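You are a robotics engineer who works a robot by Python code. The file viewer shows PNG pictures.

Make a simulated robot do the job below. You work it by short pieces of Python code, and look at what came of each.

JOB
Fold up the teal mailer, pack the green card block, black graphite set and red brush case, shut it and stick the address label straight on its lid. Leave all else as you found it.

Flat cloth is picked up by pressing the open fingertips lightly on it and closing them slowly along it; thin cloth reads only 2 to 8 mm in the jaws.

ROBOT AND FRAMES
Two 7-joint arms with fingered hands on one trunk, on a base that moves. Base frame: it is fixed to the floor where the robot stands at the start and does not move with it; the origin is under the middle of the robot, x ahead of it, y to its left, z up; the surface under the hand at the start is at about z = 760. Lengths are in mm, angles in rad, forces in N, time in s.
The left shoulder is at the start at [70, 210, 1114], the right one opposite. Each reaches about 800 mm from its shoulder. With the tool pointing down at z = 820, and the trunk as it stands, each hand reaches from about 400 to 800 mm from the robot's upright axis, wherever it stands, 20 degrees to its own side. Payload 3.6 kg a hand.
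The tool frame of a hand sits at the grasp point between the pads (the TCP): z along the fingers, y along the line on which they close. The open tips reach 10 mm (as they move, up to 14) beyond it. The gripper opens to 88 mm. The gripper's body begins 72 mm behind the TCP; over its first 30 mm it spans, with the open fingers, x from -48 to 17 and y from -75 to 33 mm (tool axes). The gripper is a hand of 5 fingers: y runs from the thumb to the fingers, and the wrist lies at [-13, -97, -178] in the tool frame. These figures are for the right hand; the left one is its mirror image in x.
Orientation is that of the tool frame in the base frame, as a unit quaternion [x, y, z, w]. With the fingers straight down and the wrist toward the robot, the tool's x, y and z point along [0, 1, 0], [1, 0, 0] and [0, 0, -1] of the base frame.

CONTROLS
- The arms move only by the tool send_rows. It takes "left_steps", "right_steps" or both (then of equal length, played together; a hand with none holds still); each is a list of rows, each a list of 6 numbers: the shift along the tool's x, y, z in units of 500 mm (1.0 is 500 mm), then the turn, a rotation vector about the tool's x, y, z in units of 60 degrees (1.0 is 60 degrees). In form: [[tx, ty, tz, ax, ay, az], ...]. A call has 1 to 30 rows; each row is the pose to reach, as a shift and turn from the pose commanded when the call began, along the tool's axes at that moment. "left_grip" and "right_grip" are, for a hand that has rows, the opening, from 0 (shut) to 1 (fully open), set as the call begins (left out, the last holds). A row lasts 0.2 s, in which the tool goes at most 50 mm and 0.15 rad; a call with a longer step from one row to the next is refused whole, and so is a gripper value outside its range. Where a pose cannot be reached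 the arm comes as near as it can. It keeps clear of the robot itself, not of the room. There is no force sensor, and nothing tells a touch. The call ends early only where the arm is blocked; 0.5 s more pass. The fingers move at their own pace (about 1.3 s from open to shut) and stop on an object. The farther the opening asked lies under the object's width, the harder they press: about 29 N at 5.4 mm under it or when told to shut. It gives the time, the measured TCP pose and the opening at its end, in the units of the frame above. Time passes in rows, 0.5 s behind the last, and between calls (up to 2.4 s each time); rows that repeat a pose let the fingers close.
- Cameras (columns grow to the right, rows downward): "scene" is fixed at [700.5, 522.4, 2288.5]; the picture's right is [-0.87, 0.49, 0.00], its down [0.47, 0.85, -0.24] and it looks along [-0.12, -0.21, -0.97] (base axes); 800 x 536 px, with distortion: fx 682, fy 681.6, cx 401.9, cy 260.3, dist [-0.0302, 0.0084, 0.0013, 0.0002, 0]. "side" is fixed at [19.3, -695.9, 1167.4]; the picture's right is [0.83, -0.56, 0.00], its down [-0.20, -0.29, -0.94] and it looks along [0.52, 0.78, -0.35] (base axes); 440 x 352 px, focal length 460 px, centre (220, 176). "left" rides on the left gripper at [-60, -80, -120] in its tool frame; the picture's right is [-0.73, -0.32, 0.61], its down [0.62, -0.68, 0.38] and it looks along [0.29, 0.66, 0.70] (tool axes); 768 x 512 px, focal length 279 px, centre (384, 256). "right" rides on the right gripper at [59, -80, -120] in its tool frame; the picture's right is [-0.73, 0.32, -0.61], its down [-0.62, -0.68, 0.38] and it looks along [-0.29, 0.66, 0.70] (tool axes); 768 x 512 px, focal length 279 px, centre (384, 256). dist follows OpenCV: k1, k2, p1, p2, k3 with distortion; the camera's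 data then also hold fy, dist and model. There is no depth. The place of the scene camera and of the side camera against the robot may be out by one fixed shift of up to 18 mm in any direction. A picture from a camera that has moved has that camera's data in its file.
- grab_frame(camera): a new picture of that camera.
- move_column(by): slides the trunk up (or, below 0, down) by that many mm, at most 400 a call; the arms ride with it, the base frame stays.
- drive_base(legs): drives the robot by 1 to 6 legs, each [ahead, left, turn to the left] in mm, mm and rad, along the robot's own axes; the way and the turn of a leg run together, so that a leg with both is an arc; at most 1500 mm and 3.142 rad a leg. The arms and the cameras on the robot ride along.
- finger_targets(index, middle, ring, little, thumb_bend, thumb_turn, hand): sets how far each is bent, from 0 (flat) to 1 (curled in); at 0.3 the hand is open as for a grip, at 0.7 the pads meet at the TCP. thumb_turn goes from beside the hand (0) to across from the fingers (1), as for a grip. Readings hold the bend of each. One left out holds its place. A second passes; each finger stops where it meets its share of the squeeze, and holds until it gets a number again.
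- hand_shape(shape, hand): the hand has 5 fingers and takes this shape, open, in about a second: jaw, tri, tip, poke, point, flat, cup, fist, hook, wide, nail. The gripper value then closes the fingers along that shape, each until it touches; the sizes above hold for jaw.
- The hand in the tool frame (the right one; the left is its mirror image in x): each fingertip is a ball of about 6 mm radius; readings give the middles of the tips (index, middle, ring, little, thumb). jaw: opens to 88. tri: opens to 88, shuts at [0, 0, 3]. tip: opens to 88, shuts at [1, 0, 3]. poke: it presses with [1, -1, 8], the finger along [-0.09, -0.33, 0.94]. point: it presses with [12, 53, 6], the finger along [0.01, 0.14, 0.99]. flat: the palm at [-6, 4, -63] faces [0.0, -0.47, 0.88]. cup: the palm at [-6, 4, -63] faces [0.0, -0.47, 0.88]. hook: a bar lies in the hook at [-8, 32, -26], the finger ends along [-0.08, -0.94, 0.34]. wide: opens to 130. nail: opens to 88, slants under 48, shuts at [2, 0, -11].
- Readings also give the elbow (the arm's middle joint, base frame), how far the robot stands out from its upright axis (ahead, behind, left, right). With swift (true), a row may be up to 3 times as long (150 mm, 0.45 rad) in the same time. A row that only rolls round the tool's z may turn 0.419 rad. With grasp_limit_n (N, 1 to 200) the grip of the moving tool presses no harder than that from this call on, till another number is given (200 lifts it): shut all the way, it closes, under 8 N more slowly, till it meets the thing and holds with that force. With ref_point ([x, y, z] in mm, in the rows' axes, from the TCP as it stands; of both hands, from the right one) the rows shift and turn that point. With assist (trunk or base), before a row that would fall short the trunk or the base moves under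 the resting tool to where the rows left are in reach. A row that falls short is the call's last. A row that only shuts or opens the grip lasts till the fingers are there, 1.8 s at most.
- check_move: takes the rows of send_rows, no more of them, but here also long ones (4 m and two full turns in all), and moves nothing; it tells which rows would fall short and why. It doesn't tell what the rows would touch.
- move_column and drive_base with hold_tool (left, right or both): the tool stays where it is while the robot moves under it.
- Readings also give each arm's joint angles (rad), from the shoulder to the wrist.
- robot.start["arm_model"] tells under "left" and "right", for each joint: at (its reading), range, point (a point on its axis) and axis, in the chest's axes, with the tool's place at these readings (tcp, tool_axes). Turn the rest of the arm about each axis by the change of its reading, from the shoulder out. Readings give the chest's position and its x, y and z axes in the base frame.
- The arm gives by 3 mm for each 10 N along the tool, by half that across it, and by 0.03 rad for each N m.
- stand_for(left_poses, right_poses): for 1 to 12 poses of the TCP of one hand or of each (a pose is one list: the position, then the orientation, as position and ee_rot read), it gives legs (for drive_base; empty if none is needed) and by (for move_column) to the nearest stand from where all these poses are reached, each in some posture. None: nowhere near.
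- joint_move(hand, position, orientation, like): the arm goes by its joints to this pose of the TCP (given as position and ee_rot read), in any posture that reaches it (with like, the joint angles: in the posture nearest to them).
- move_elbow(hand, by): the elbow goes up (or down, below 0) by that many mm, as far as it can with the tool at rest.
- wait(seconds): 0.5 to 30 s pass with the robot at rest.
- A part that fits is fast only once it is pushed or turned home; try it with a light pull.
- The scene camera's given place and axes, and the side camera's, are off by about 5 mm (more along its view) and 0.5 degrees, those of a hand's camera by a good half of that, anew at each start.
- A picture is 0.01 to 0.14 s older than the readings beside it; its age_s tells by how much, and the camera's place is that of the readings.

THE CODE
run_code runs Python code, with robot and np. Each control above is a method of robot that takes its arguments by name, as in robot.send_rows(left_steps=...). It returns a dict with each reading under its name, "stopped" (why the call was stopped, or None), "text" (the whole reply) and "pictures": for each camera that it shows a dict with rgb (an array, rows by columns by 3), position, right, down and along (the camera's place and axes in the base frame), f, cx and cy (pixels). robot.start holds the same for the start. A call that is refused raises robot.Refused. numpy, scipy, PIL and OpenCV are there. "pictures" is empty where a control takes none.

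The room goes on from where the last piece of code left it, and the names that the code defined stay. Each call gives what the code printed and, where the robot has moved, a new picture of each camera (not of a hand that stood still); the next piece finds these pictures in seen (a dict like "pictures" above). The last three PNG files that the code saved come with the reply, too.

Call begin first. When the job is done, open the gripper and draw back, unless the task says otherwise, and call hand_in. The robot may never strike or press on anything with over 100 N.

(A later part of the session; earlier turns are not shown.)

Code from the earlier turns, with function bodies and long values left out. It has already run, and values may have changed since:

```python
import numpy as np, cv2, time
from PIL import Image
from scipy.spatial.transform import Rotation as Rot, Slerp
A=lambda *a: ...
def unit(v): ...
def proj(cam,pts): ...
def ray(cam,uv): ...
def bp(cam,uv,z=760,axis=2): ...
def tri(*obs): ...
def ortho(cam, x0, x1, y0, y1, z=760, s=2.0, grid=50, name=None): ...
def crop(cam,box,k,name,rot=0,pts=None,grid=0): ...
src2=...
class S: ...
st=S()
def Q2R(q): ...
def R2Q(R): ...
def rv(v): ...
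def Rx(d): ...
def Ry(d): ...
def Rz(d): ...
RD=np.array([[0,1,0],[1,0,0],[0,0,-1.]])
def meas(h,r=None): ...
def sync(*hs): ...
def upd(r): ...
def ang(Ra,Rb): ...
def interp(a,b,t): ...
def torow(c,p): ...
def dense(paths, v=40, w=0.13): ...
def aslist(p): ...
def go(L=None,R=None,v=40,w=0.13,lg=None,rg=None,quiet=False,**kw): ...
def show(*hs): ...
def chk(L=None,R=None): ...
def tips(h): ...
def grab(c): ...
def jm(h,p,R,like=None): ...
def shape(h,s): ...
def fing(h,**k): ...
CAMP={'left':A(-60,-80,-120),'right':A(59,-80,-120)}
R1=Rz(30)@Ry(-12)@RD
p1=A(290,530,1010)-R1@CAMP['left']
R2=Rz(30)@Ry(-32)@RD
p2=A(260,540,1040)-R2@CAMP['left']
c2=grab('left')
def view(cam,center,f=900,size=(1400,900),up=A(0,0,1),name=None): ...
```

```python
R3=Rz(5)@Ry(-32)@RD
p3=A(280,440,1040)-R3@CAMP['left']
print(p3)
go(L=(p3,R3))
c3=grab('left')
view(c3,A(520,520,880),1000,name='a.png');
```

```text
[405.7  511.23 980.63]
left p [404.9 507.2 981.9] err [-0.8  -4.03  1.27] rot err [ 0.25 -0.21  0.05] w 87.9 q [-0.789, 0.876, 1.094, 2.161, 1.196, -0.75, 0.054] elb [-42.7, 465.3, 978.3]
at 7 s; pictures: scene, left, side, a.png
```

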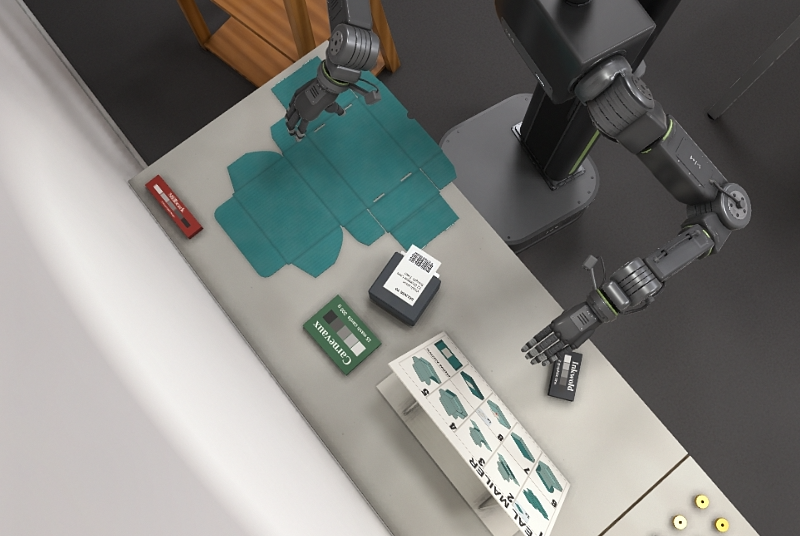

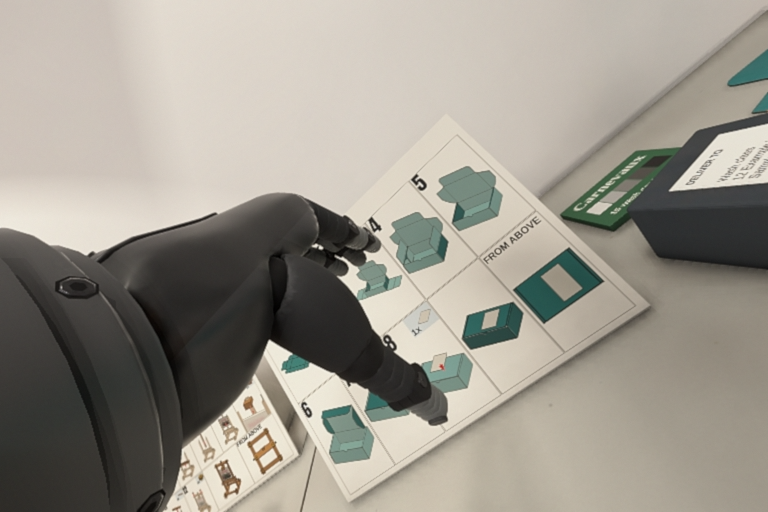

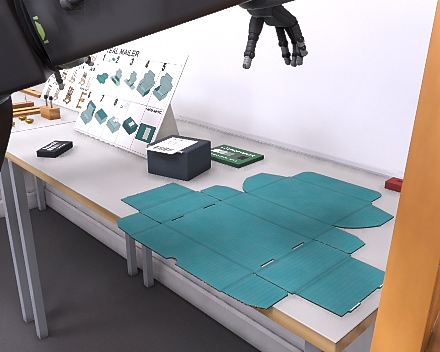

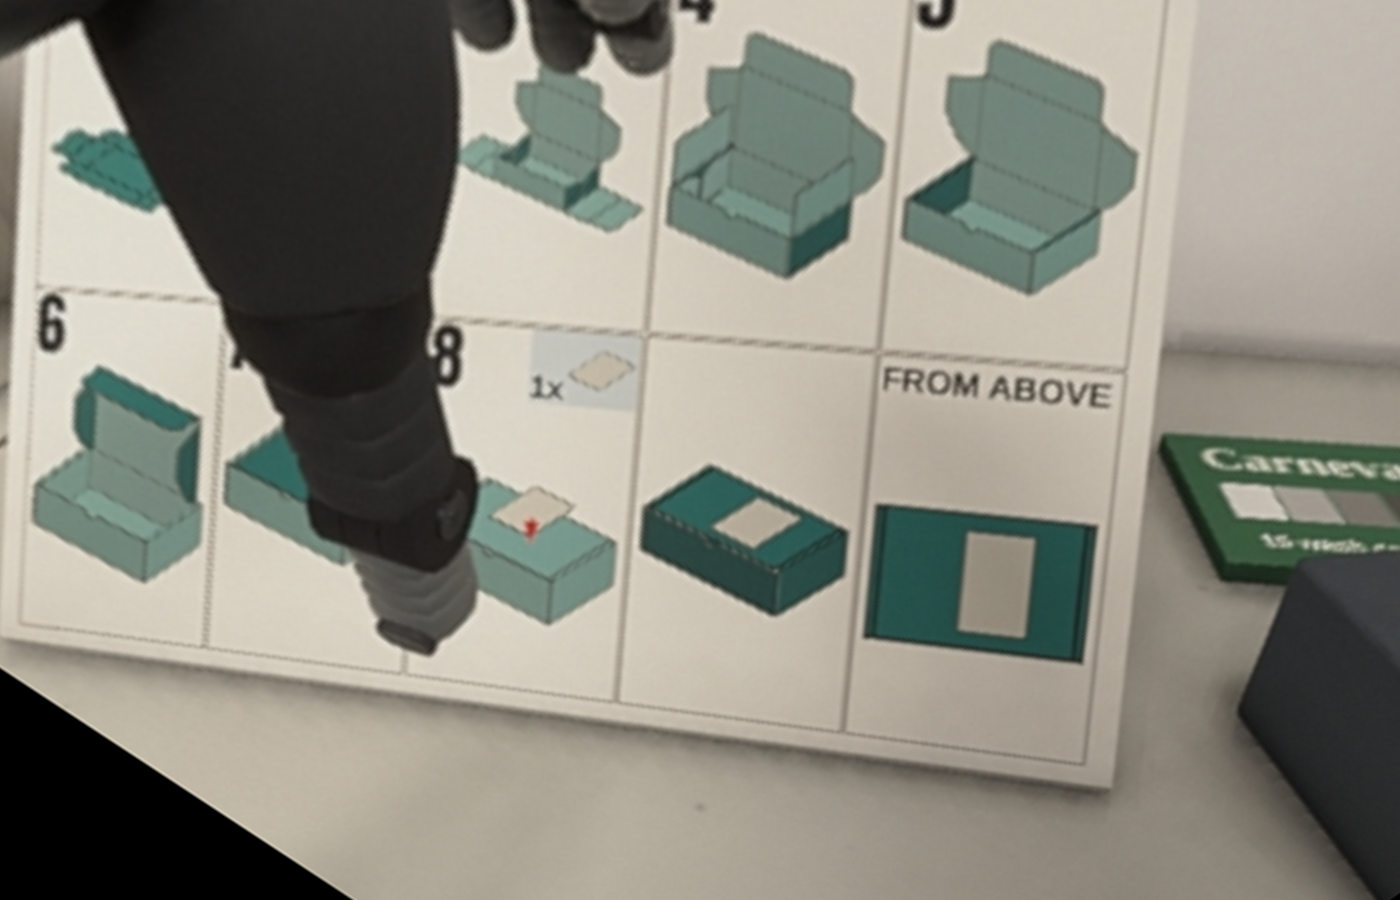

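```python
crop(seen['scene'],(150,0,470,160),4,'a.png',grid=20)
crop(seen['side'],(300,0,440,352),3,'b.png',grid=20)
sc=seen['scene']
for uv in [(393,72),(400,66),(203,48),(196,42)]: print(uv,bp(sc,uv,0))
for uv in [(410,0),(384,300),(368,350)]: print(uv,ray(seen['side'],uv))
for uv in [(329,40),(129,180),(690,455),(520,256)]: print('table',uv,bp(sc,uv,760))
R4=Rz(-50)@Ry(-35)@RD
print(chk(R=(A(520,-150,1080),R4)))
```

```text
(393, 72) [ 107.34 -614.81    0.  ]
(400, 66) [  72.54 -623.93    0.  ]
(203, 48) [  683.51 -1052.04     0.  ]
(196, 42) [  695.98 -1088.28     0.  ]
(410, 0) [0.82 0.57 0.  ]
(384, 300) [ 0.7   0.45 -0.55]
(368, 350) [ 0.64  0.43 -0.63]
table (329, 40) [ 401.92 -394.02  760.  ]
table (129, 180) [ 992.95 -294.67  760.  ]
table (690, 455) [183.11 878.21 760.  ]
table (520, 256) [274.89 318.41 760.  ]
every row is in reach
right fingertips at the last pose, as now bent (base frame): [[550.0, -180.0, 1107.0], [540.0, -190.0, 1107.0], [529.0, -198.0, 1109.0], [512.0, -198.0, 1121.0], [494.0, -121.0, 1051.0]]
at 7 s; pictures: scene, side, a.png, b.png
```

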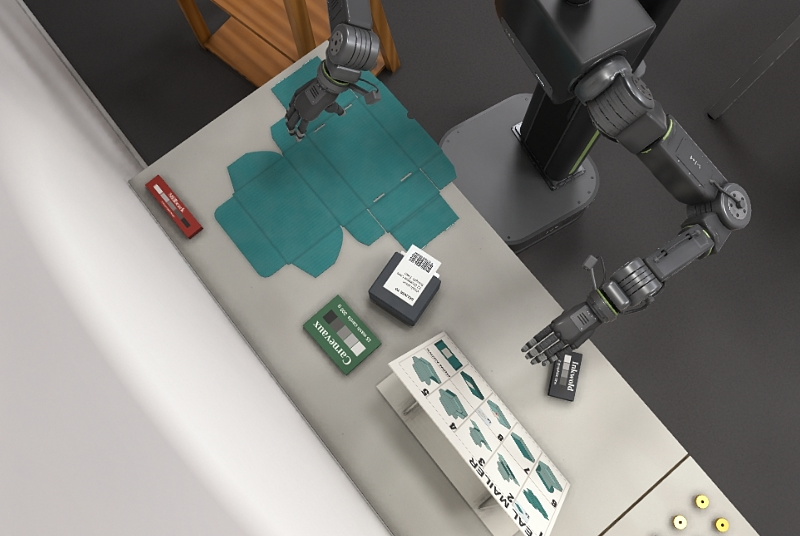

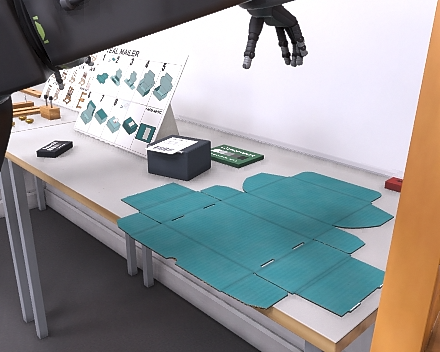

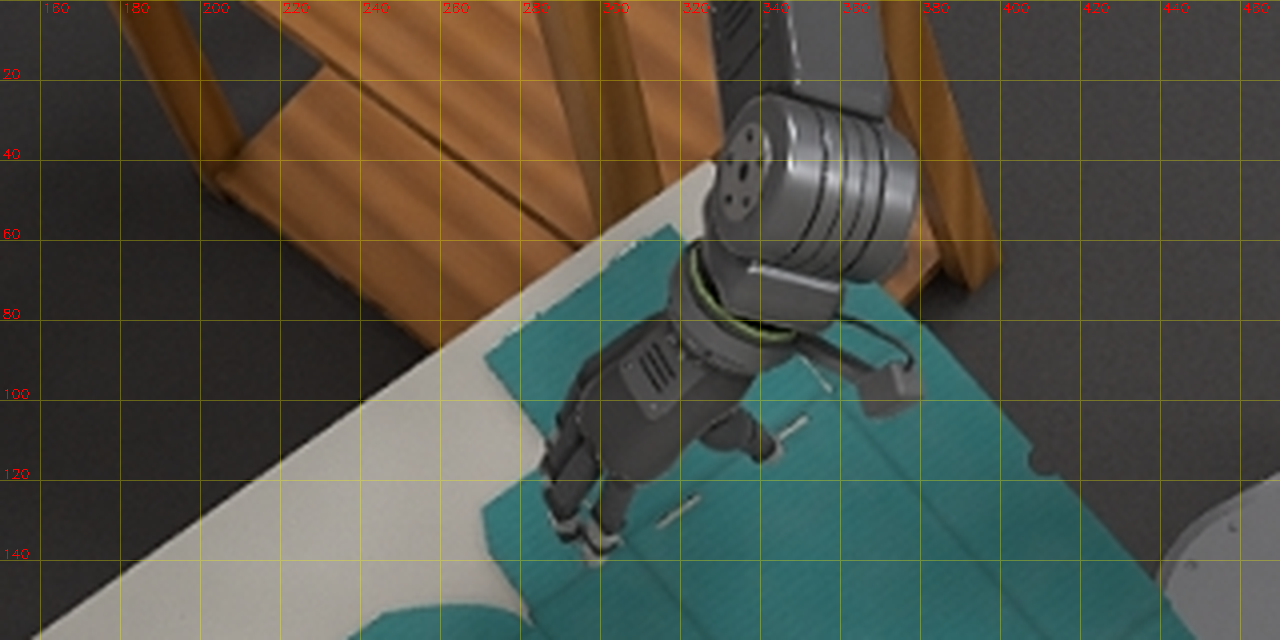

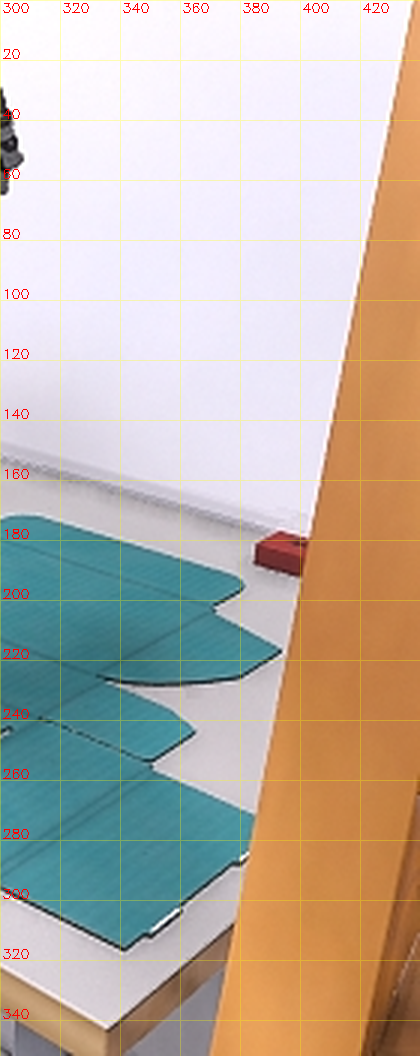

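```python
R4=Rz(-95)@Ry(-35)@RD
R4=Rz(-90)@Ry(-30)@RD
print(chk(R=(A(480,-200,1060),R4)))
Ra=Rz(-60)@Ry(-30)@RD
print(chk(R=(A(520,-130,1060),Ra)))
print(robot.start['text'][:3000])
```

```text
right hand would fall short: row 1 (row 1: joint 3, 6 at its end (1 is at the shoulder); short by 55.0 mm and 0.541 rad; no clear posture reaches the last pose from here; it does with the base -141.0 mm ahead and 141.0 to the left and the trunk moved by 150.0; it does with the tool turned by [0.367, -0.314, 0.192] rad about the base axes; with assist the robot looks for a place from which the rows are in reach)
right fingertips at the last pose, as now bent (base frame): [[485.0, -245.0, 1083.0], [471.0, -247.0, 1083.0], [457.0, -245.0, 1085.0], [444.0, -235.0, 1098.0], [480.0, -159.0, 1035.0]]
every row is in reach
right fingertips at the last pose, as now bent (base frame): [[546.0, -167.0, 1083.0], [534.0, -175.0, 1083.0], [522.0, -181.0, 1085.0], [505.0, -179.0, 1098.0], [498.0, -95.0, 1035.0]]
time_s: 0.0
left_position: [428.3, 375.7, 1056.9]
left_ee_rot: [0.707, 0.707, 0.0, 0.0]
left_grip_width: 87.9
left_shape: jaw
left_bend: [0.3, 0.3, 0.3, 0.3, 0.3, 0.97]
left_fingertips: [[-5.1, 48.6, 2.3], [9.7, 50.4, 3.0], [22.8, 49.3, 0.0], [36.3, 48.3, -16.4], [0.3, -49.8, 1.1]]
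left_joint angles: [-0.311, 1.546, 0.763, 2.152, 1.449, -1.417, 0.571]
left_elbow: [91.6, 517.6, 1120.6]
right_position: [570.2, -56.9, 1058.7]
right_ee_rot: [0.707, 0.707, -0.001, 0.0]
right_grip_width: 87.7
right_shape: jaw
right_bend: [0.3, 0.3, 0.3, 0.3, 0.3, 0.97]
right_fingertips: [[5.0, 49.5, 2.1], [-9.9, 50.2, 2.5], [-23.3, 50.4, 0.1], [-36.2, 48.5, -15.9], [-0.3, -50.3, 1.6]]
right_joint angles: [1.904, 0.494, -1.616, 1.681, -1.869, 1.412, -1.925]
right_elbow: [339.0, -329.6, 1204.0]
trunk travel left (down, up): [-650.0, 290.0]
robot x, y, heading: [0.4, 1.3, -0.0]
stands out: [635.0, 267.0, 584.0, 391.0]
chest position: [3.9, 1.3, 1112.4]
chest axes: [[1.0, 0.0, -0.0024], [0.0, 1.0, -0.0011], [0.0024, 0.0011, 1.0]]
at 7 s; pictures: scene, side
```

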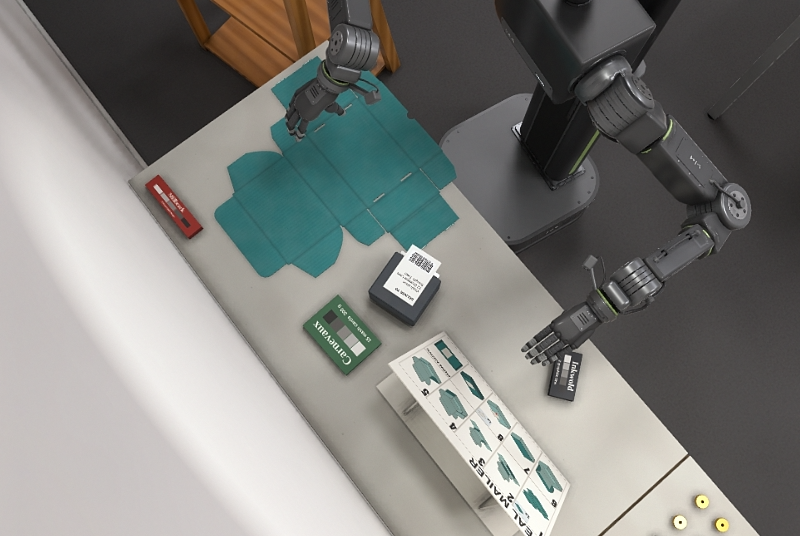

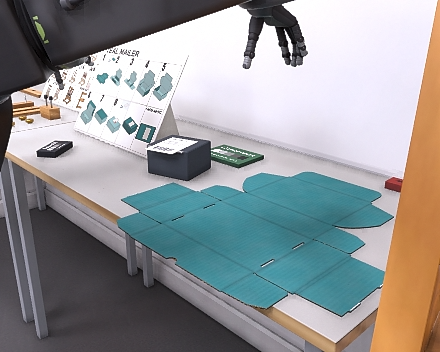

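```python
go(R=(A(520,-130,1060),Ra))
cr=grab('right')
v=view(cr,A(400,-600,1000),500,size=(1400,1000),name='a.png')
```

```text
right p [ 520.1 -130.3 1060. ] err [ 0.1 -0.3  0. ] rot err [0.84 0.89 2.03] w 87.9 q [2.588, -0.166, -2.557, 1.819, -1.381, 1.41, -0.782] elb [248.7, -144.0, 1354.6]
at 10 s; pictures: scene, right, side, a.png
```

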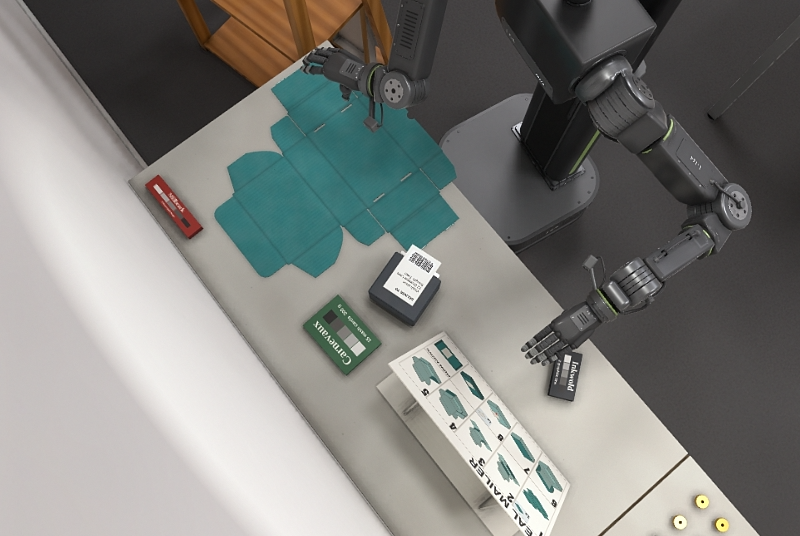

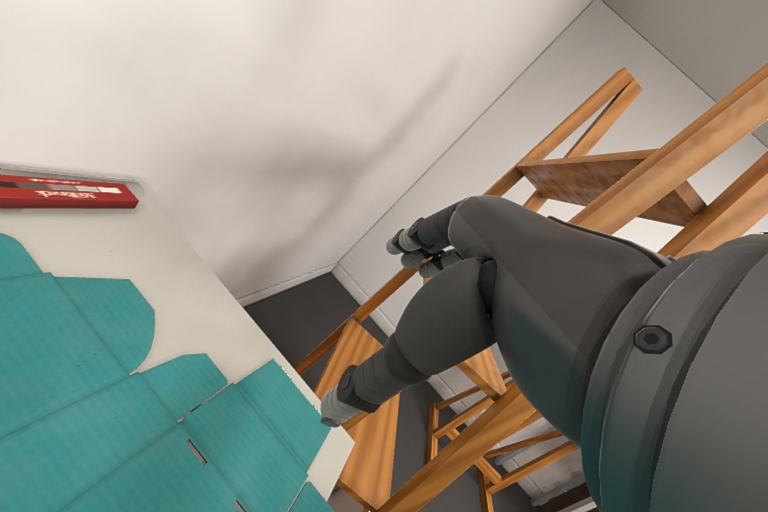

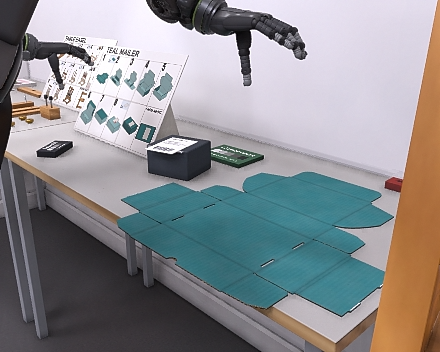

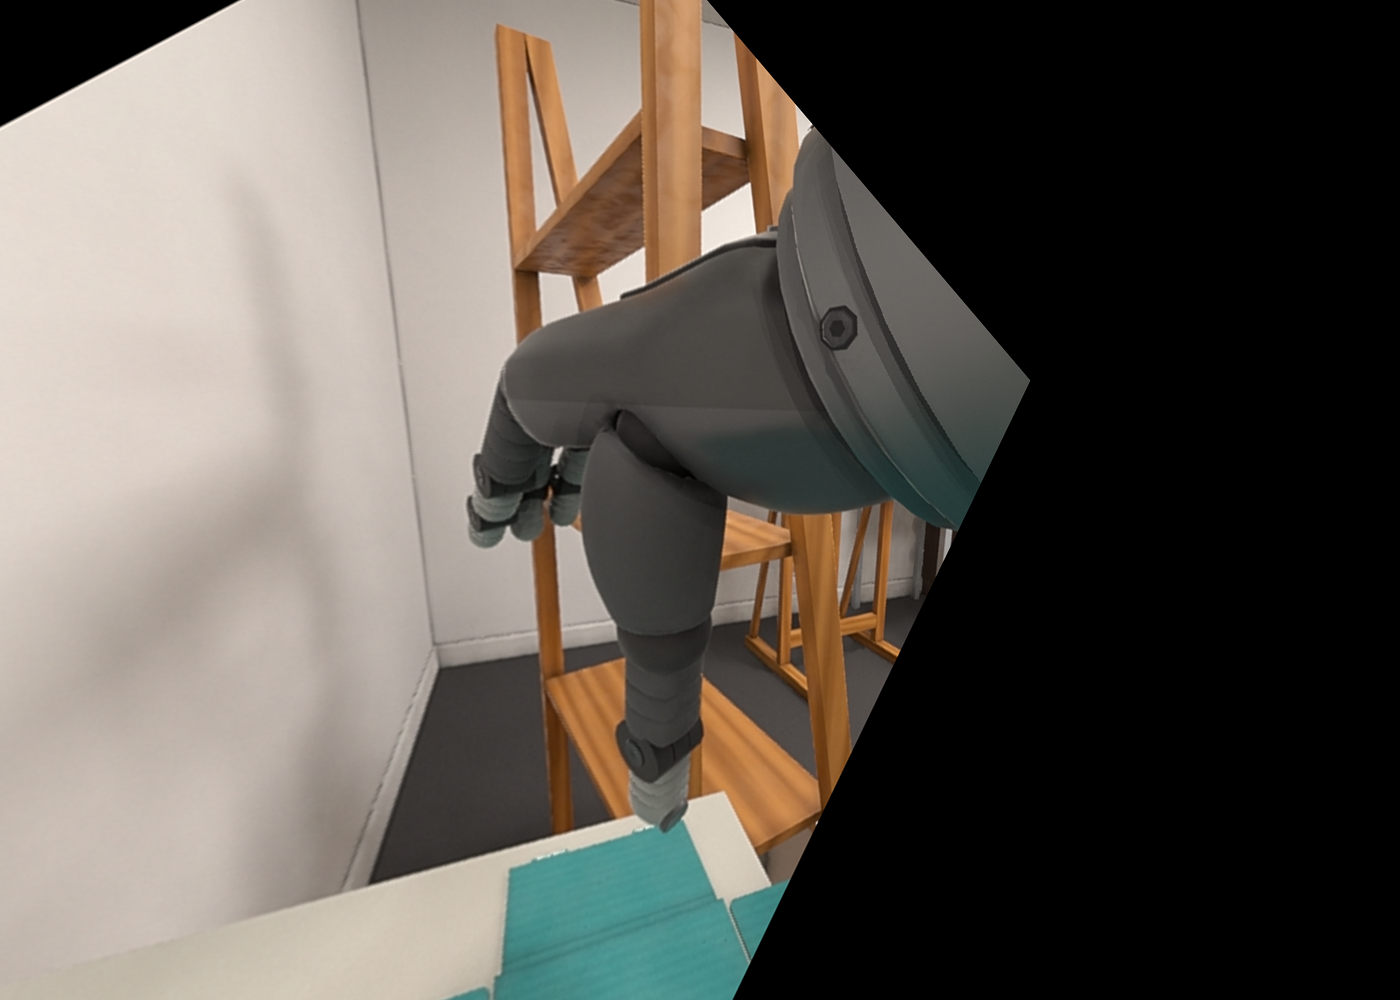

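```python
sc=seen['scene']
def az_int(c1,uv1,c2,uv2):
    r1=ray(c1,uv1)[:2]; r2=ray(c2,uv2)[:2]
    t=np.linalg.solve(np.c_[r1,-r2],(c2['position']-c1['position'])[:2]); return c1['position'][:2]+t[0]*r1
print('post', az_int(sc,(296,2),v,(672,200)), az_int(sc,(286,0),v,(645,200)), az_int(sc,(306,0),v,(703,200)))
print('far post', az_int(sc,(200,38),v,(548,600)))
# slanted post: plane from virtual view intersect with scene rays
n=np.cross(ray(v,(810,540)),ray(v,(835,780)))
for uv in [(375,2),(384,40),(393,62)]:
    r=ray(sc,uv); t=n@(v['position']-sc['position'])/(n@r); print('slant',sc['position']+t*r)
sd=seen['side']
for uv in [(438,0),(405,170),(372,345)]:
    r=ray(sd,uv); t=n@(v['position']-sd['position'])/(n@r); print('slant side',sd['position']+t*r)
    print(az_int(sd,uv,v,(672,200)))
crop(sc,(250,0,420,100),6,'a.png',grid=10)
```

```text
post [ 451.45 -431.98] [ 473.37 -431.08] [ 424.34 -440.99]
far post [  674.72 -1155.  ]
slant [ 125.93 -693.5   345.53]
slant [ 137.   -617.9   235.62]
slant [  80.84 -663.58  -24.19]
slant side [ 318.65 -508.6  1169.13]
[ 452.27 -425.  ]
slant side [ 298.92 -516.   1056.87]
[ 453.24 -416.7 ]
slant side [ 274.88 -525.9   922.3 ]
[ 454.44 -406.45]
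at 10 s; pictures: a.png
```

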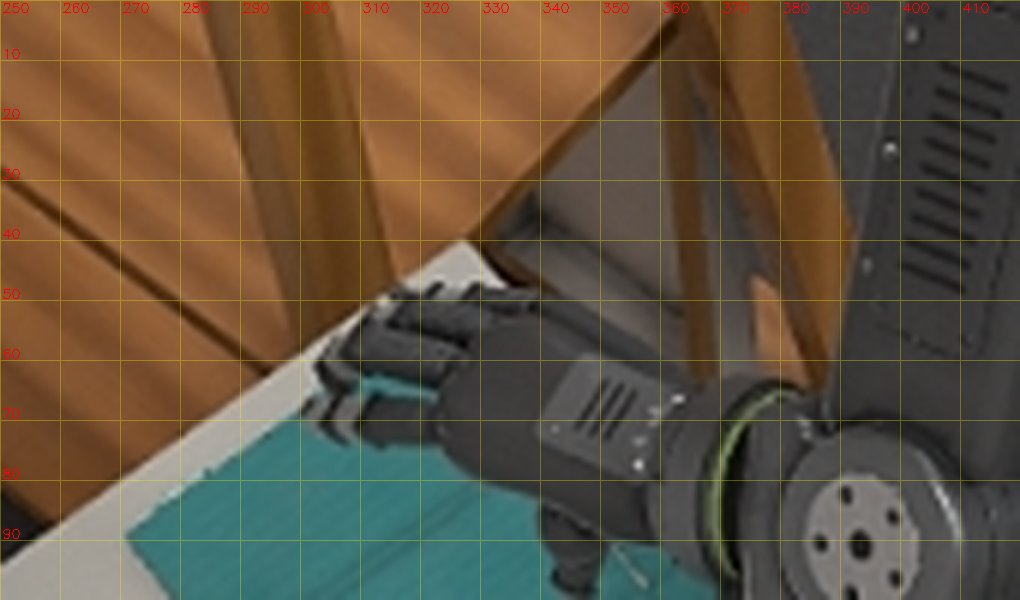

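```python
go(R=(A(520,-60,1060),Ry(-20)@RD), L=(A(400,380,1060),Ry(-20)@RD))
FK={}
for b in [0,0.1,0.2,0.3,0.4,0.5,0.6,0.7,0.8,0.9,1.0]:
    r=fing('right',index=b,middle=b,ring=b,little=b,thumb_bend=0,thumb_turn=0)
    FK[b]=np.array(r['right_fingertips']); print(b,r['right_bend'],r['right_fingertips'])
r=fing('right',index=0,middle=0,ring=0,little=0)
TK={}
for t in [0,0.5,0.75,1.0]:
    for b in [0,0.15,0.3,0.5,0.7,0.85,1.0]:
        r=fing('right',thumb_bend=b,thumb_turn=t)
        TK[(b,t)]=np.array(r['right_fingertips'][4]); print(b,t,r['right_bend'][4:],r['right_fingertips'][4])
```

```text
left p [ 398.6  379.4 1060.3] err [-1.4 -0.6  0.3] rot err [-0.12  0.05  0.23] w 87.9 q [-0.735, 1.213, 1.253, 2.424, 1.243, -1.227, 0.546] elb [21.7, 508.4, 1043.7]
right p [ 517.6  -59.1 1062.4] err [-2.4  0.9  2.4] rot err [0.62 0.62 2.08] w 87.9 q [2.461, 0.452, -2.231, 2.157, -2.098, 1.025, -1.272] elb [263.9, -322.6, 1323.5]
0 [0.13, 0.01, 0.0, 0.01, 0.06, 0.53] [[8.8, 68.5, -8.1], [-9.0, 87.3, -15.0], [-27.6, 82.2, -19.9], [-44.0, 62.0, -28.7], [58.5, -61.2, -24.7]]
0.1 [0.11, 0.1, 0.1, 0.08, 0.01, 0.08] [[8.3, 69.5, -8.8], [-8.4, 77.8, -7.1], [-26.4, 72.9, -11.1], [-41.5, 58.8, -25.4], [88.4, -40.6, -69.6]]
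0.2 [0.2, 0.2, 0.2, 0.19, 0.0, 0.06] [[5.9, 60.5, -2.9], [-9.2, 63.9, 0.0], [-24.6, 62.3, -4.8], [-39.0, 53.4, -20.1], [89.6, -39.3, -74.8]]
0.3 [0.3, 0.3, 0.3, 0.29, 0.0, 0.06] [[4.6, 48.9, 1.5], [-8.6, 49.4, 3.2], [-22.8, 50.1, 0.3], [-36.7, 48.7, -16.5], [89.6, -39.3, -74.8]]
0.4 [0.3, 0.4, 0.4, 0.39, 0.0, 0.06] [[4.6, 48.9, 1.5], [-9.1, 39.1, 3.2], [-22.7, 40.2, -0.4], [-35.8, 40.4, -12.1], [89.6, -39.3, -74.8]]
0.5 [0.35, 0.5, 0.5, 0.42, 0.0, 0.06] [[6.2, 42.6, 3.7], [-9.7, 28.3, 2.3], [-23.2, 29.2, -0.3], [-37.5, 37.7, -10.7], [89.6, -39.3, -74.8]]
0.6 [0.53, 0.6, 0.6, 0.55, 0.0, 0.06] [[5.7, 22.0, 5.5], [-9.2, 17.2, 2.8], [-23.4, 16.7, 0.7], [-36.6, 24.0, -8.8], [89.6, -39.3, -74.8]]
0.7 [0.69, 0.7, 0.7, 0.69, 0.0, 0.06] [[5.0, 6.0, 2.7], [-10.3, 5.6, 3.8], [-22.7, 7.1, 0.0], [-34.2, 9.7, -11.1], [89.6, -39.3, -74.8]]
0.8 [0.79, 0.8, 0.8, 0.79, 0.0, 0.06] [[4.2, -9.3, -11.1], [-9.2, -9.2, -13.4], [-20.8, -9.6, -16.1], [-34.2, -6.9, -22.3], [89.6, -39.3, -74.8]]
0.9 [0.9, 0.9, 0.9, 0.91, 0.0, 0.06] [[3.9, -13.1, -31.9], [-7.8, -11.9, -33.0], [-19.3, -13.7, -35.6], [-27.0, -12.2, -41.1], [89.6, -39.3, -74.8]]
1.0 [0.99, 1.0, 1.0, 1.0, 0.0, 0.06] [[5.6, -4.8, -48.6], [-7.4, -5.5, -47.7], [-21.1, -8.5, -51.5], [-29.9, -8.0, -56.0], [89.6, -39.3, -74.8]]
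0 0 [0.0, 0.06] [89.6, -39.3, -74.8]
0.15 0 [0.11, 0.05] [90.5, -34.3, -71.4]
0.3 0 [0.35, 0.03] [90.9, -22.9, -68.5]
0.5 0 [0.41, 0.12] [84.8, -5.4, -59.3]
0.7 0 [0.34, 0.16] [76.6, 13.1, -51.5]
0.85 0 [0.94, 0.23] [56.3, 27.9, -44.1]
1.0 0 [1.0, 0.03] [32.5, 36.2, -44.2]
0 0.5 [0.0, 0.39] [66.5, -59.5, -30.9]
0.15 0.5 [0.22, 0.49] [60.4, -56.1, -22.5]
0.3 0.5 [0.31, 0.5] [59.6, -46.8, -18.4]
0.5 0.5 [0.12, 0.48] [57.7, -36.8, -13.9]
0.7 0.5 [0.12, 0.49] [52.2, -12.3, -8.9]
0.85 0.5 [0.92, 0.28] [39.3, 17.1, -19.2]
1.0 0.5 [1.0, 0.24] [27.6, 32.2, -34.3]
0 0.75 [0.0, 0.39] [65.8, -59.1, -29.8]
0.15 0.75 [0.25, 0.72] [32.7, -59.3, -7.9]
0.3 0.75 [0.3, 0.74] [32.0, -51.0, -3.7]
0.5 0.75 [0.32, 0.84] [29.3, -39.2, -0.1]
0.7 0.75 [0.79, 0.61] [26.0, -9.8, -0.7]
0.85 0.75 [0.99, 0.48] [28.0, 15.2, -12.8]
1.0 0.75 [1.0, 0.02] [30.1, 31.9, -37.2]
0 1.0 [0.05, 0.48] [61.1, -60.9, -26.8]
0.15 1.0 [0.21, 0.94] [8.2, -61.3, -2.8]
0.3 1.0 [0.31, 1.0] [0.3, -51.5, 1.5]
0.5 1.0 [0.32, 1.0] [-1.2, -37.3, 3.3]
0.7 1.0 [0.17, 1.0] [-0.7, -11.1, 3.4]
0.85 1.0 [0.78, 0.88] [1.9, 2.8, 1.9]
1.0 1.0 [1.0, 0.32] [21.6, 30.3, -30.4]
at 59 s; pictures: scene, right, left, side
```

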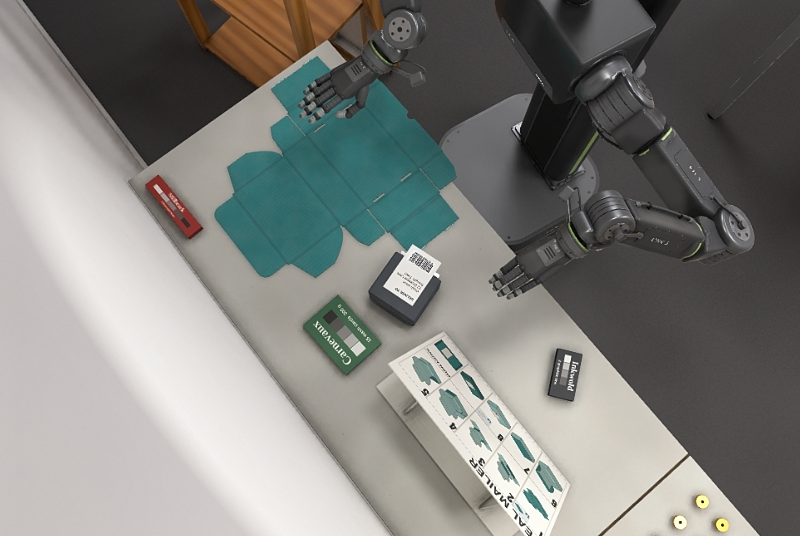

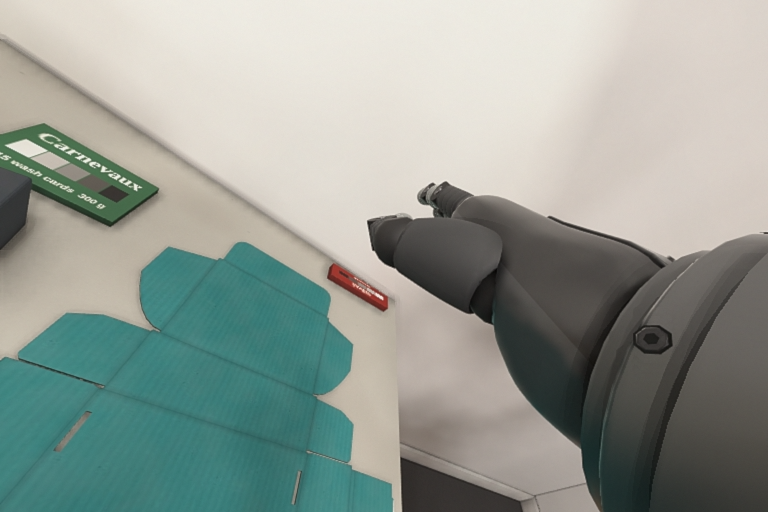

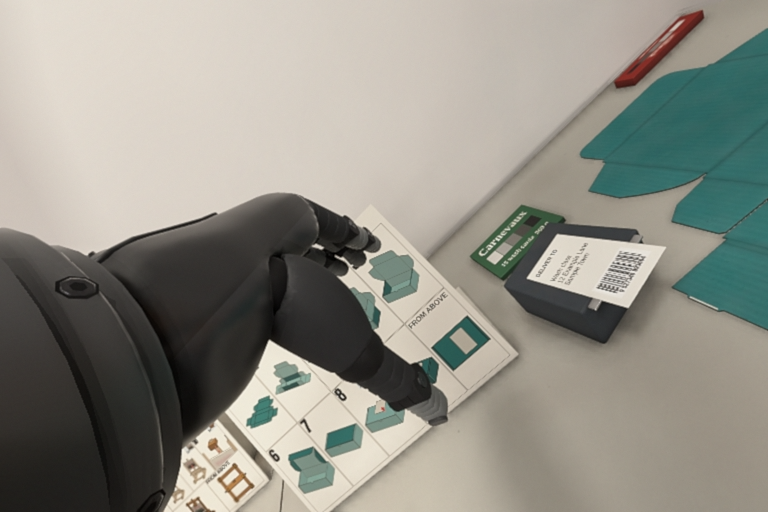

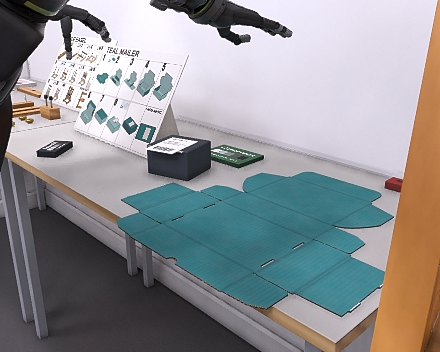

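```python
src3 = r'''
AM=robot.start['arm_model']
def chest(r=None):
    r=r or st.last
    return np.array(r['chest position'],float), np.array(r['chest axes'],float).T
def _rot(a,t):
    K=np.array([[0,-a[2],a[1]],[a[2],0,-a[0]],[-a[1],a[0],0]]); return np.eye(3)+np.sin(t)*K+(1-np.cos(t))*K@K
_M={h:dict(at=np.array(AM[h]['at']),P=np.array(AM[h]['point']),Ax=np.array([unit(a) for a in AM[h]['axis']]),tcp=np.array(AM[h]['tcp']),R=Rot.from_matrix(np.array(AM[h]['tool_axes']).T).as_matrix(),rng=np.array(AM[h]['range'])) for h in AM}
def fk(h,q,ch=None):
    m=_M[h]; cp,cR=ch or chest(); R=cR.copy(); t=cp.copy(); Ps=[];As=[]
    for i in range(7):
        p=R@m['P'][i]+t; a=R@m['Ax'][i]; Ps.append(p); As.append(a)
        Q=_rot(a,q[i]-m['at'][i]); R=Q@R; t=Q@(t-p)+p
    return R@m['tcp']+t, R@m['R'], np.array(Ps), np.array(As)
def ik(h,p,R,q0,ch=None,it=80,mar=0.03):
    m=_M[h]; q=np.array(q0,float); lo=m['rng'][:,0]+mar; hi=m['rng'][:,1]-mar; q=np.clip(q,lo,hi)
    for _ in range(it):
        pp,RR,Ps,As=fk(h,q,ch)
        e=np.r_[(p-pp)/300,Rot.from_matrix(R@RR.T).as_rotvec()]
        if np.linalg.norm(e)<2e-4: break
        J=np.r_[np.cross(As,pp-Ps).T/300,As.T]
        free=np.ones(7,bool)
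        for k in range(3):
            Jf=J*free; dq=Jf.T@np.linalg.solve(Jf@Jf.T+2e-3*np.eye(6),e)
            bad=((q<=lo+1e-6)&(dq<0))|((q>=hi-1e-6)&(dq>0))
            if not bad.any(): break
            free&=~bad
        dq*=min(1,0.3/max(1e-9,np.abs(dq).max())); q=np.clip(q+dq,lo,hi)
    pp,RR,Ps,As=fk(h,q,ch)
    return q,np.linalg.norm(p-pp),np.degrees(ang(R,RR)),Ps
def margin(h,q):
    r=_M[h]['rng']; return np.minimum(q-r[:,0],r[:,1]-q)
def iks(h,p,R,ch=None,n=25,seed=0):
    rs=np.random.RandomState(seed); r=_M[h]['rng']; out=[]
    for _ in range(n):
        q,e,a,Ps=ik(h,p,R,r[:,0]+(r[:,1]-r[:,0])*(0.15+0.7*rs.rand(7)),ch,it=60)
        if e<1 and a<0.5: out.append((margin(h,q).min(),q,Ps))
    out.sort(key=lambda x:-x[0]); return out
def wait(s=0.5): return upd(robot.wait(seconds=s))
'''
open('h3.py','w').write(src3); exec(src3)
wait(); sync()
for h in ('left','right'):
    p,R,Ps,_=fk(h,st.last[h+'_joint angles']); print(h,p-meas(h)[0],np.degrees(ang(R,meas(h)[1])),Ps[3],st.last[h+'_elbow'],'wrist in tool',R.T@(Ps[5]-p),R.T@(Ps[6]-p))
print(chest())
shape('right','jaw')
Rl=Rz(-35)@Ry(-45)@RD; pl=A(430,270,1060)-Rl@CAMP['left']; print(pl)
print(chk(L=(pl,Rl),R=(A(520,50,1000),Ry(-20)@RD)))
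```

```text
left [-2.13 -1.44  1.07] 0.212930045905161 [  20.77  507.26 1046.48] [21.7, 508.4, 1043.7] wrist in tool [  12.63  -96.88 -177.86] [  12.62  -63.76 -133.93]
right [-3.08 -1.02  0.19] 0.10531657254453153 [ 262.78 -323.65 1323.9 ] [263.6, -324.2, 1324.9] wrist in tool [ -12.68  -96.94 -177.79] [ -12.63  -63.82 -133.85]
(array([   1.4,    1.2, 1112.9]), array([[ 1.,  0.,  0.],
       [ 0.,  1.,  0.],
       [-0., -0.,  1.]]))
[ 580.26  238.03 1031.72]
left hand would fall short: row 1 (row 1: joint 1 at its end (1 is at the shoulder); short by 10.0 mm and 0.035 rad; another posture of the arm reaches the last pose; with assist the robot looks for a place from which the rows are in reach)
left fingertips at the last pose, as now bent (base frame): [[606.0, 212.0, 1065.0], [615.0, 223.0, 1065.0], [622.0, 236.0, 1067.0], [619.0, 254.0, 1077.0], [551.0, 257.0, 996.0]]
right fingertips at the last pose, as now bent (base frame): [[568.0, 55.0, 1014.0], [568.0, 41.0, 1013.0], [567.0, 27.0, 1016.0], [560.0, 14.0, 1032.0], [475.0, 52.0, 981.0]]
at 61 s; pictures: scene, right, side
```

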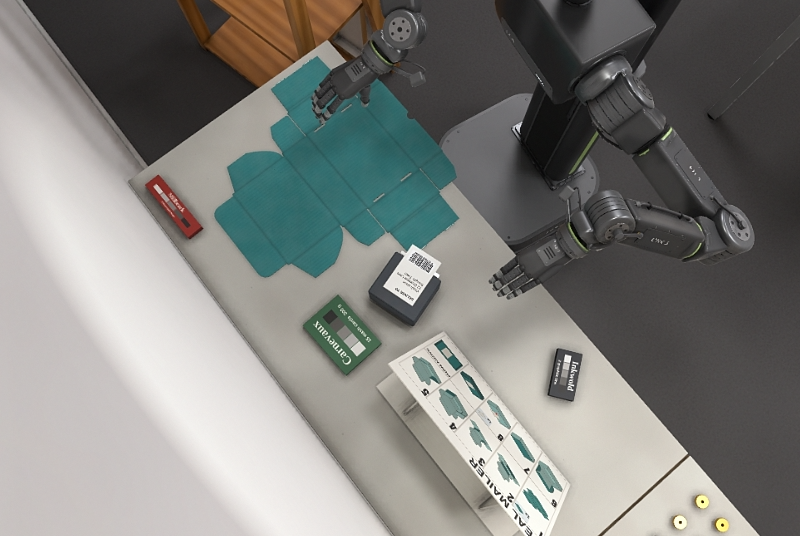

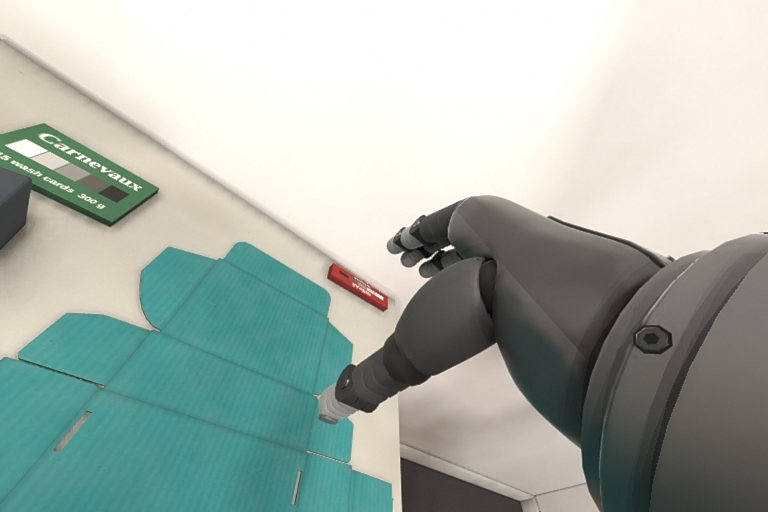

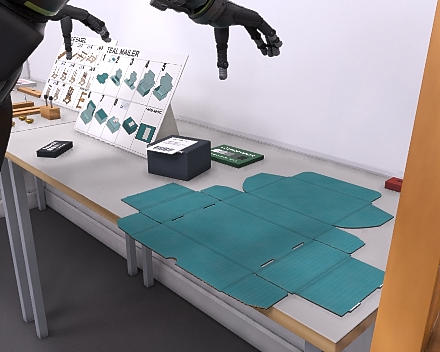

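```python
th=np.radians(9.7)
d=Rz(-9.7)@A(-90,-76,0)
r=upd(robot.drive_base(legs=[[0,0,th],[float(d[0]),float(d[1]),0]]))
print(r['robot x, y, heading'],r['stands out'],r['chest position'])
r=upd(robot.move_column(by=100)); wait(); sync(); show()
RT=Rz(9.7); OT=A(480,-89,760)
def T(x,y,z): return OT+RT@A(x,y,z)
def Ti(p): return (np.asarray(p)-OT)@RT
print(Ti(meas('left')[0]),Ti(meas('right')[0]))
Rl=RT@Rz(-35)@Ry(-40)@RD; pl=T(-60,330,300)-Rl@CAMP['left']; print(Ti(pl))
print(chk(L=(pl,Rl),R=(T(10,110,240),RT@Ry(-20)@RD)))
```

```text
[-90.7, -76.9, 0.166] [576.0, 267.0, 577.0, 394.0] [-88.3, -75.8, 1114.6]
left p [ 242.2  363.1 1159. ] err [0. 0. 0.] rot err [0. 0. 0.] w 87.9 q [-0.737, 1.213, 1.257, 2.424, 1.246, -1.225, 0.545] elb [-150.7, 428.1, 1144.5]
right p [ 430.4  -51.  1161.2] err [0. 0. 0.] rot err [0. 0. 0.] w 80.2 q [2.461, 0.452, -2.231, 2.157, -2.096, 1.026, -1.271] elb [223.6, -354.5, 1422.5]
[-158.23  485.7   399.  ] [-42.49  45.81 401.2 ]
[ 87.8  299.76 259.5 ]
left hand would fall short: row 1 (row 1: joint 1, 7 at its end (1 is at the shoulder); short by 17.0 mm and 0.035 rad; another posture of the arm reaches the last pose; with assist the robot looks for a place from which the rows are in reach)
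left fingertips at the last pose, as now bent (base frame): [[548.0, 198.0, 1050.0], [556.0, 210.0, 1050.0], [560.0, 223.0, 1052.0], [555.0, 240.0, 1063.0], [481.0, 235.0, 987.0]]
right fingertips at the last pose, as now bent (base frame): [[517.0, 33.0, 1015.0], [520.0, 19.0, 1014.0], [521.0, 5.0, 1017.0], [516.0, -9.0, 1033.0], [425.0, 12.0, 982.0]]
at 68 s; pictures: scene, right, left, side
```

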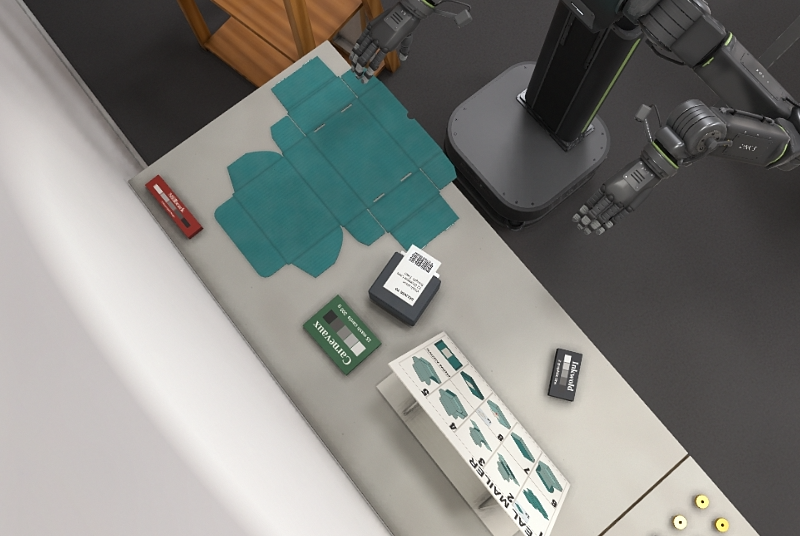

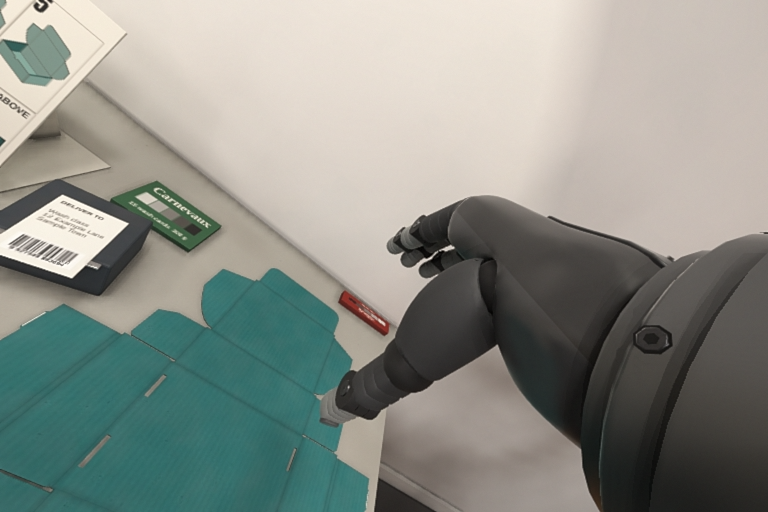

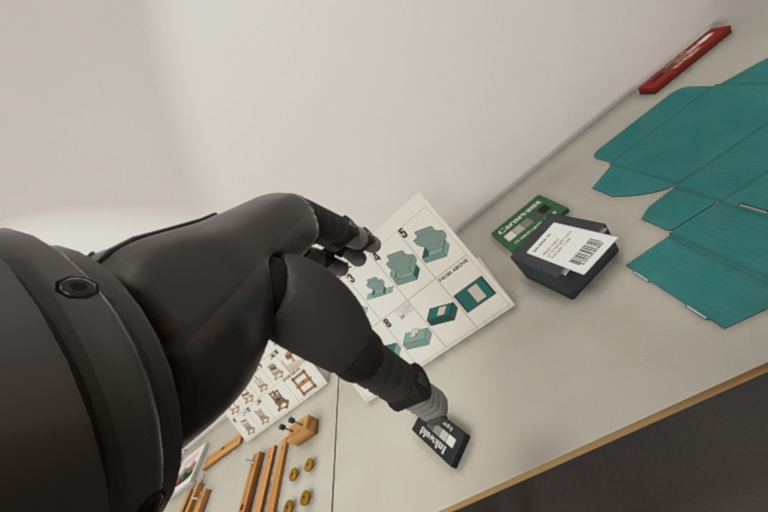

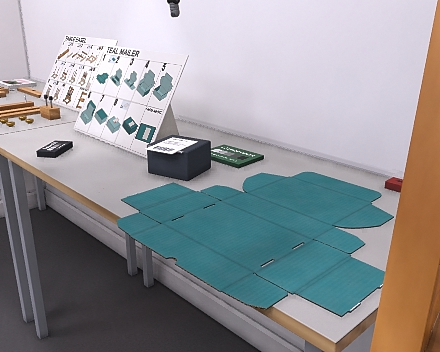

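```python
sc0=seen['scene']; sd0=seen['side']
Rl=RT@Rz(-30)@Ry(-35)@RD; pl=T(-90,340,330)-Rl@CAMP['left']; print(Ti(pl))
for m,q,Ps in iks('left',pl,Rl)[:6]: print(round(m,2),q,Ti(Ps[3]))
pr=T(-10,130,260); Rr=RT@Ry(-20)@RD
for m,q,Ps in iks('right',pr,Rr)[:6]: print(round(m,2),q,Ti(Ps[3]))
print(chk(L=(pl,Rl),R=(pr,Rr)))
```

```text
[ 56.36 324.78 277.59]
0.72 [ 0.73  1.   -0.73  1.79  1.06 -0.48  0.13] [-350.64  563.02  331.3 ]
0.72 [ 0.58  0.87 -0.49  1.79  1.06 -0.62 -0.02] [-352.93  541.92  293.69]
0.43 [ 0.45  0.48 -0.05  1.79  0.96 -0.98 -0.33] [-345.4   457.45  220.39]
0.41 [ 0.45  0.46 -0.03  1.79  0.95 -1.   -0.35] [-344.29  451.08  217.35]
0.39 [ 0.45  0.44 -0.01  1.79  0.94 -1.02 -0.37] [-343.27  445.49  214.88]
0.37 [ 0.45  0.41  0.01  1.79  0.93 -1.04 -0.39] [-341.93  438.32  211.97]
0.25 [ 2.09  0.04 -2.32  1.87 -2.34  1.1  -0.93] [-216.24  -95.08  587.75]
0.18 [ 1.94  0.15 -2.16  1.87  0.73 -1.23  2.06] [-201.5  -127.26  549.36]
0.05 [ 1.76  0.25 -1.96  1.87 -2.52  1.36 -1.25] [-192.73 -154.13  498.79]
0.04 [ 1.74  0.25 -1.94  1.87 -2.53  1.37 -1.27] [-192.39 -155.85  494.36]
0.04 [ 1.74  0.25 -1.94  1.87 -2.53  1.38 -1.27] [-192.3  -156.33  493.07]
every row is in reach
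left fingertips at the last pose, as now bent (base frame): [[517.0, 219.0, 1065.0], [524.0, 232.0, 1064.0], [527.0, 246.0, 1067.0], [521.0, 261.0, 1079.0], [443.0, 252.0, 1009.0]]
right fingertips at the last pose, as now bent (base frame): [[494.0, 49.0, 1035.0], [497.0, 36.0, 1034.0], [498.0, 22.0, 1037.0], [493.0, 8.0, 1053.0], [402.0, 29.0, 1002.0]]
at 70 s; pictures: scene, side
```

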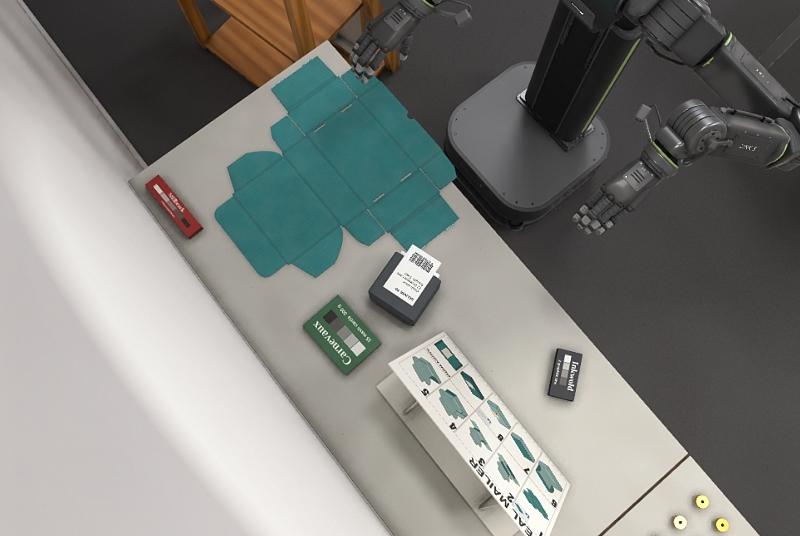

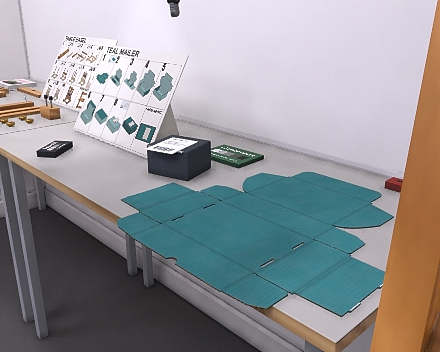

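```python
go(L=(pl,Rl),R=(pr,Rr))
def handview(nm):
    c=grab('left'); p,R=meas('right')
    vv=view(c,p+R@A(0,0,-40),900,size=(700,600),up=-R[:,2]); return vv
HV={}
shape('right','jaw'); wait(); HV['jaw']=handview('jaw')
go(rg=0.0,quiet=True); wait(); HV['jaw0']=handview('')
shape('right','nail'); go(rg=0.4,quiet=True); wait(); HV['nail']=handview(''); print(st.last['right_fingertips'],st.last['right_grip_width'])
shape('right','point'); wait(); HV['point']=handview(''); print(st.last['right_fingertips'])
Image.fromarray(np.vstack([np.hstack([HV['jaw']['rgb'],HV['jaw0']['rgb']]),np.hstack([HV['nail']['rgb'],HV['point']['rgb']])])).save('a.png')
```

```text
left p [ 480.   236.5 1036.2] err [-0.83 -4.13 -1.39] rot err [ 0.14  0.03 -0.15] w 88.0 q [-1.157, 2.138, 0.737, 1.819, -0.749, -0.253, 2.499] elb [73.4, 413.8, 1266.2]
right p [ 447.8   37.9 1021.1] err [-0.44  0.44  1.1 ] rot err [ 0.06 -0.11  0.28] w 80.2 q [2.018, 0.105, -2.231, 1.895, -2.388, 1.187, -0.995] elb [292.4, -235.8, 1335.7]
[[1.5, 24.0, -11.6], [-7.4, -2.8, -39.1], [-21.0, -5.8, -46.1], [-30.8, -7.5, -50.8], [1.7, -24.3, -12.0]] 35.6
[[11.3, 52.4, 0.3], [-7.7, -5.8, -48.0], [-21.8, -8.5, -52.6], [-31.2, -7.7, -55.8], [14.6, 26.3, -22.8]]
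at 85 s; pictures: scene, right, left, side, a.png
```

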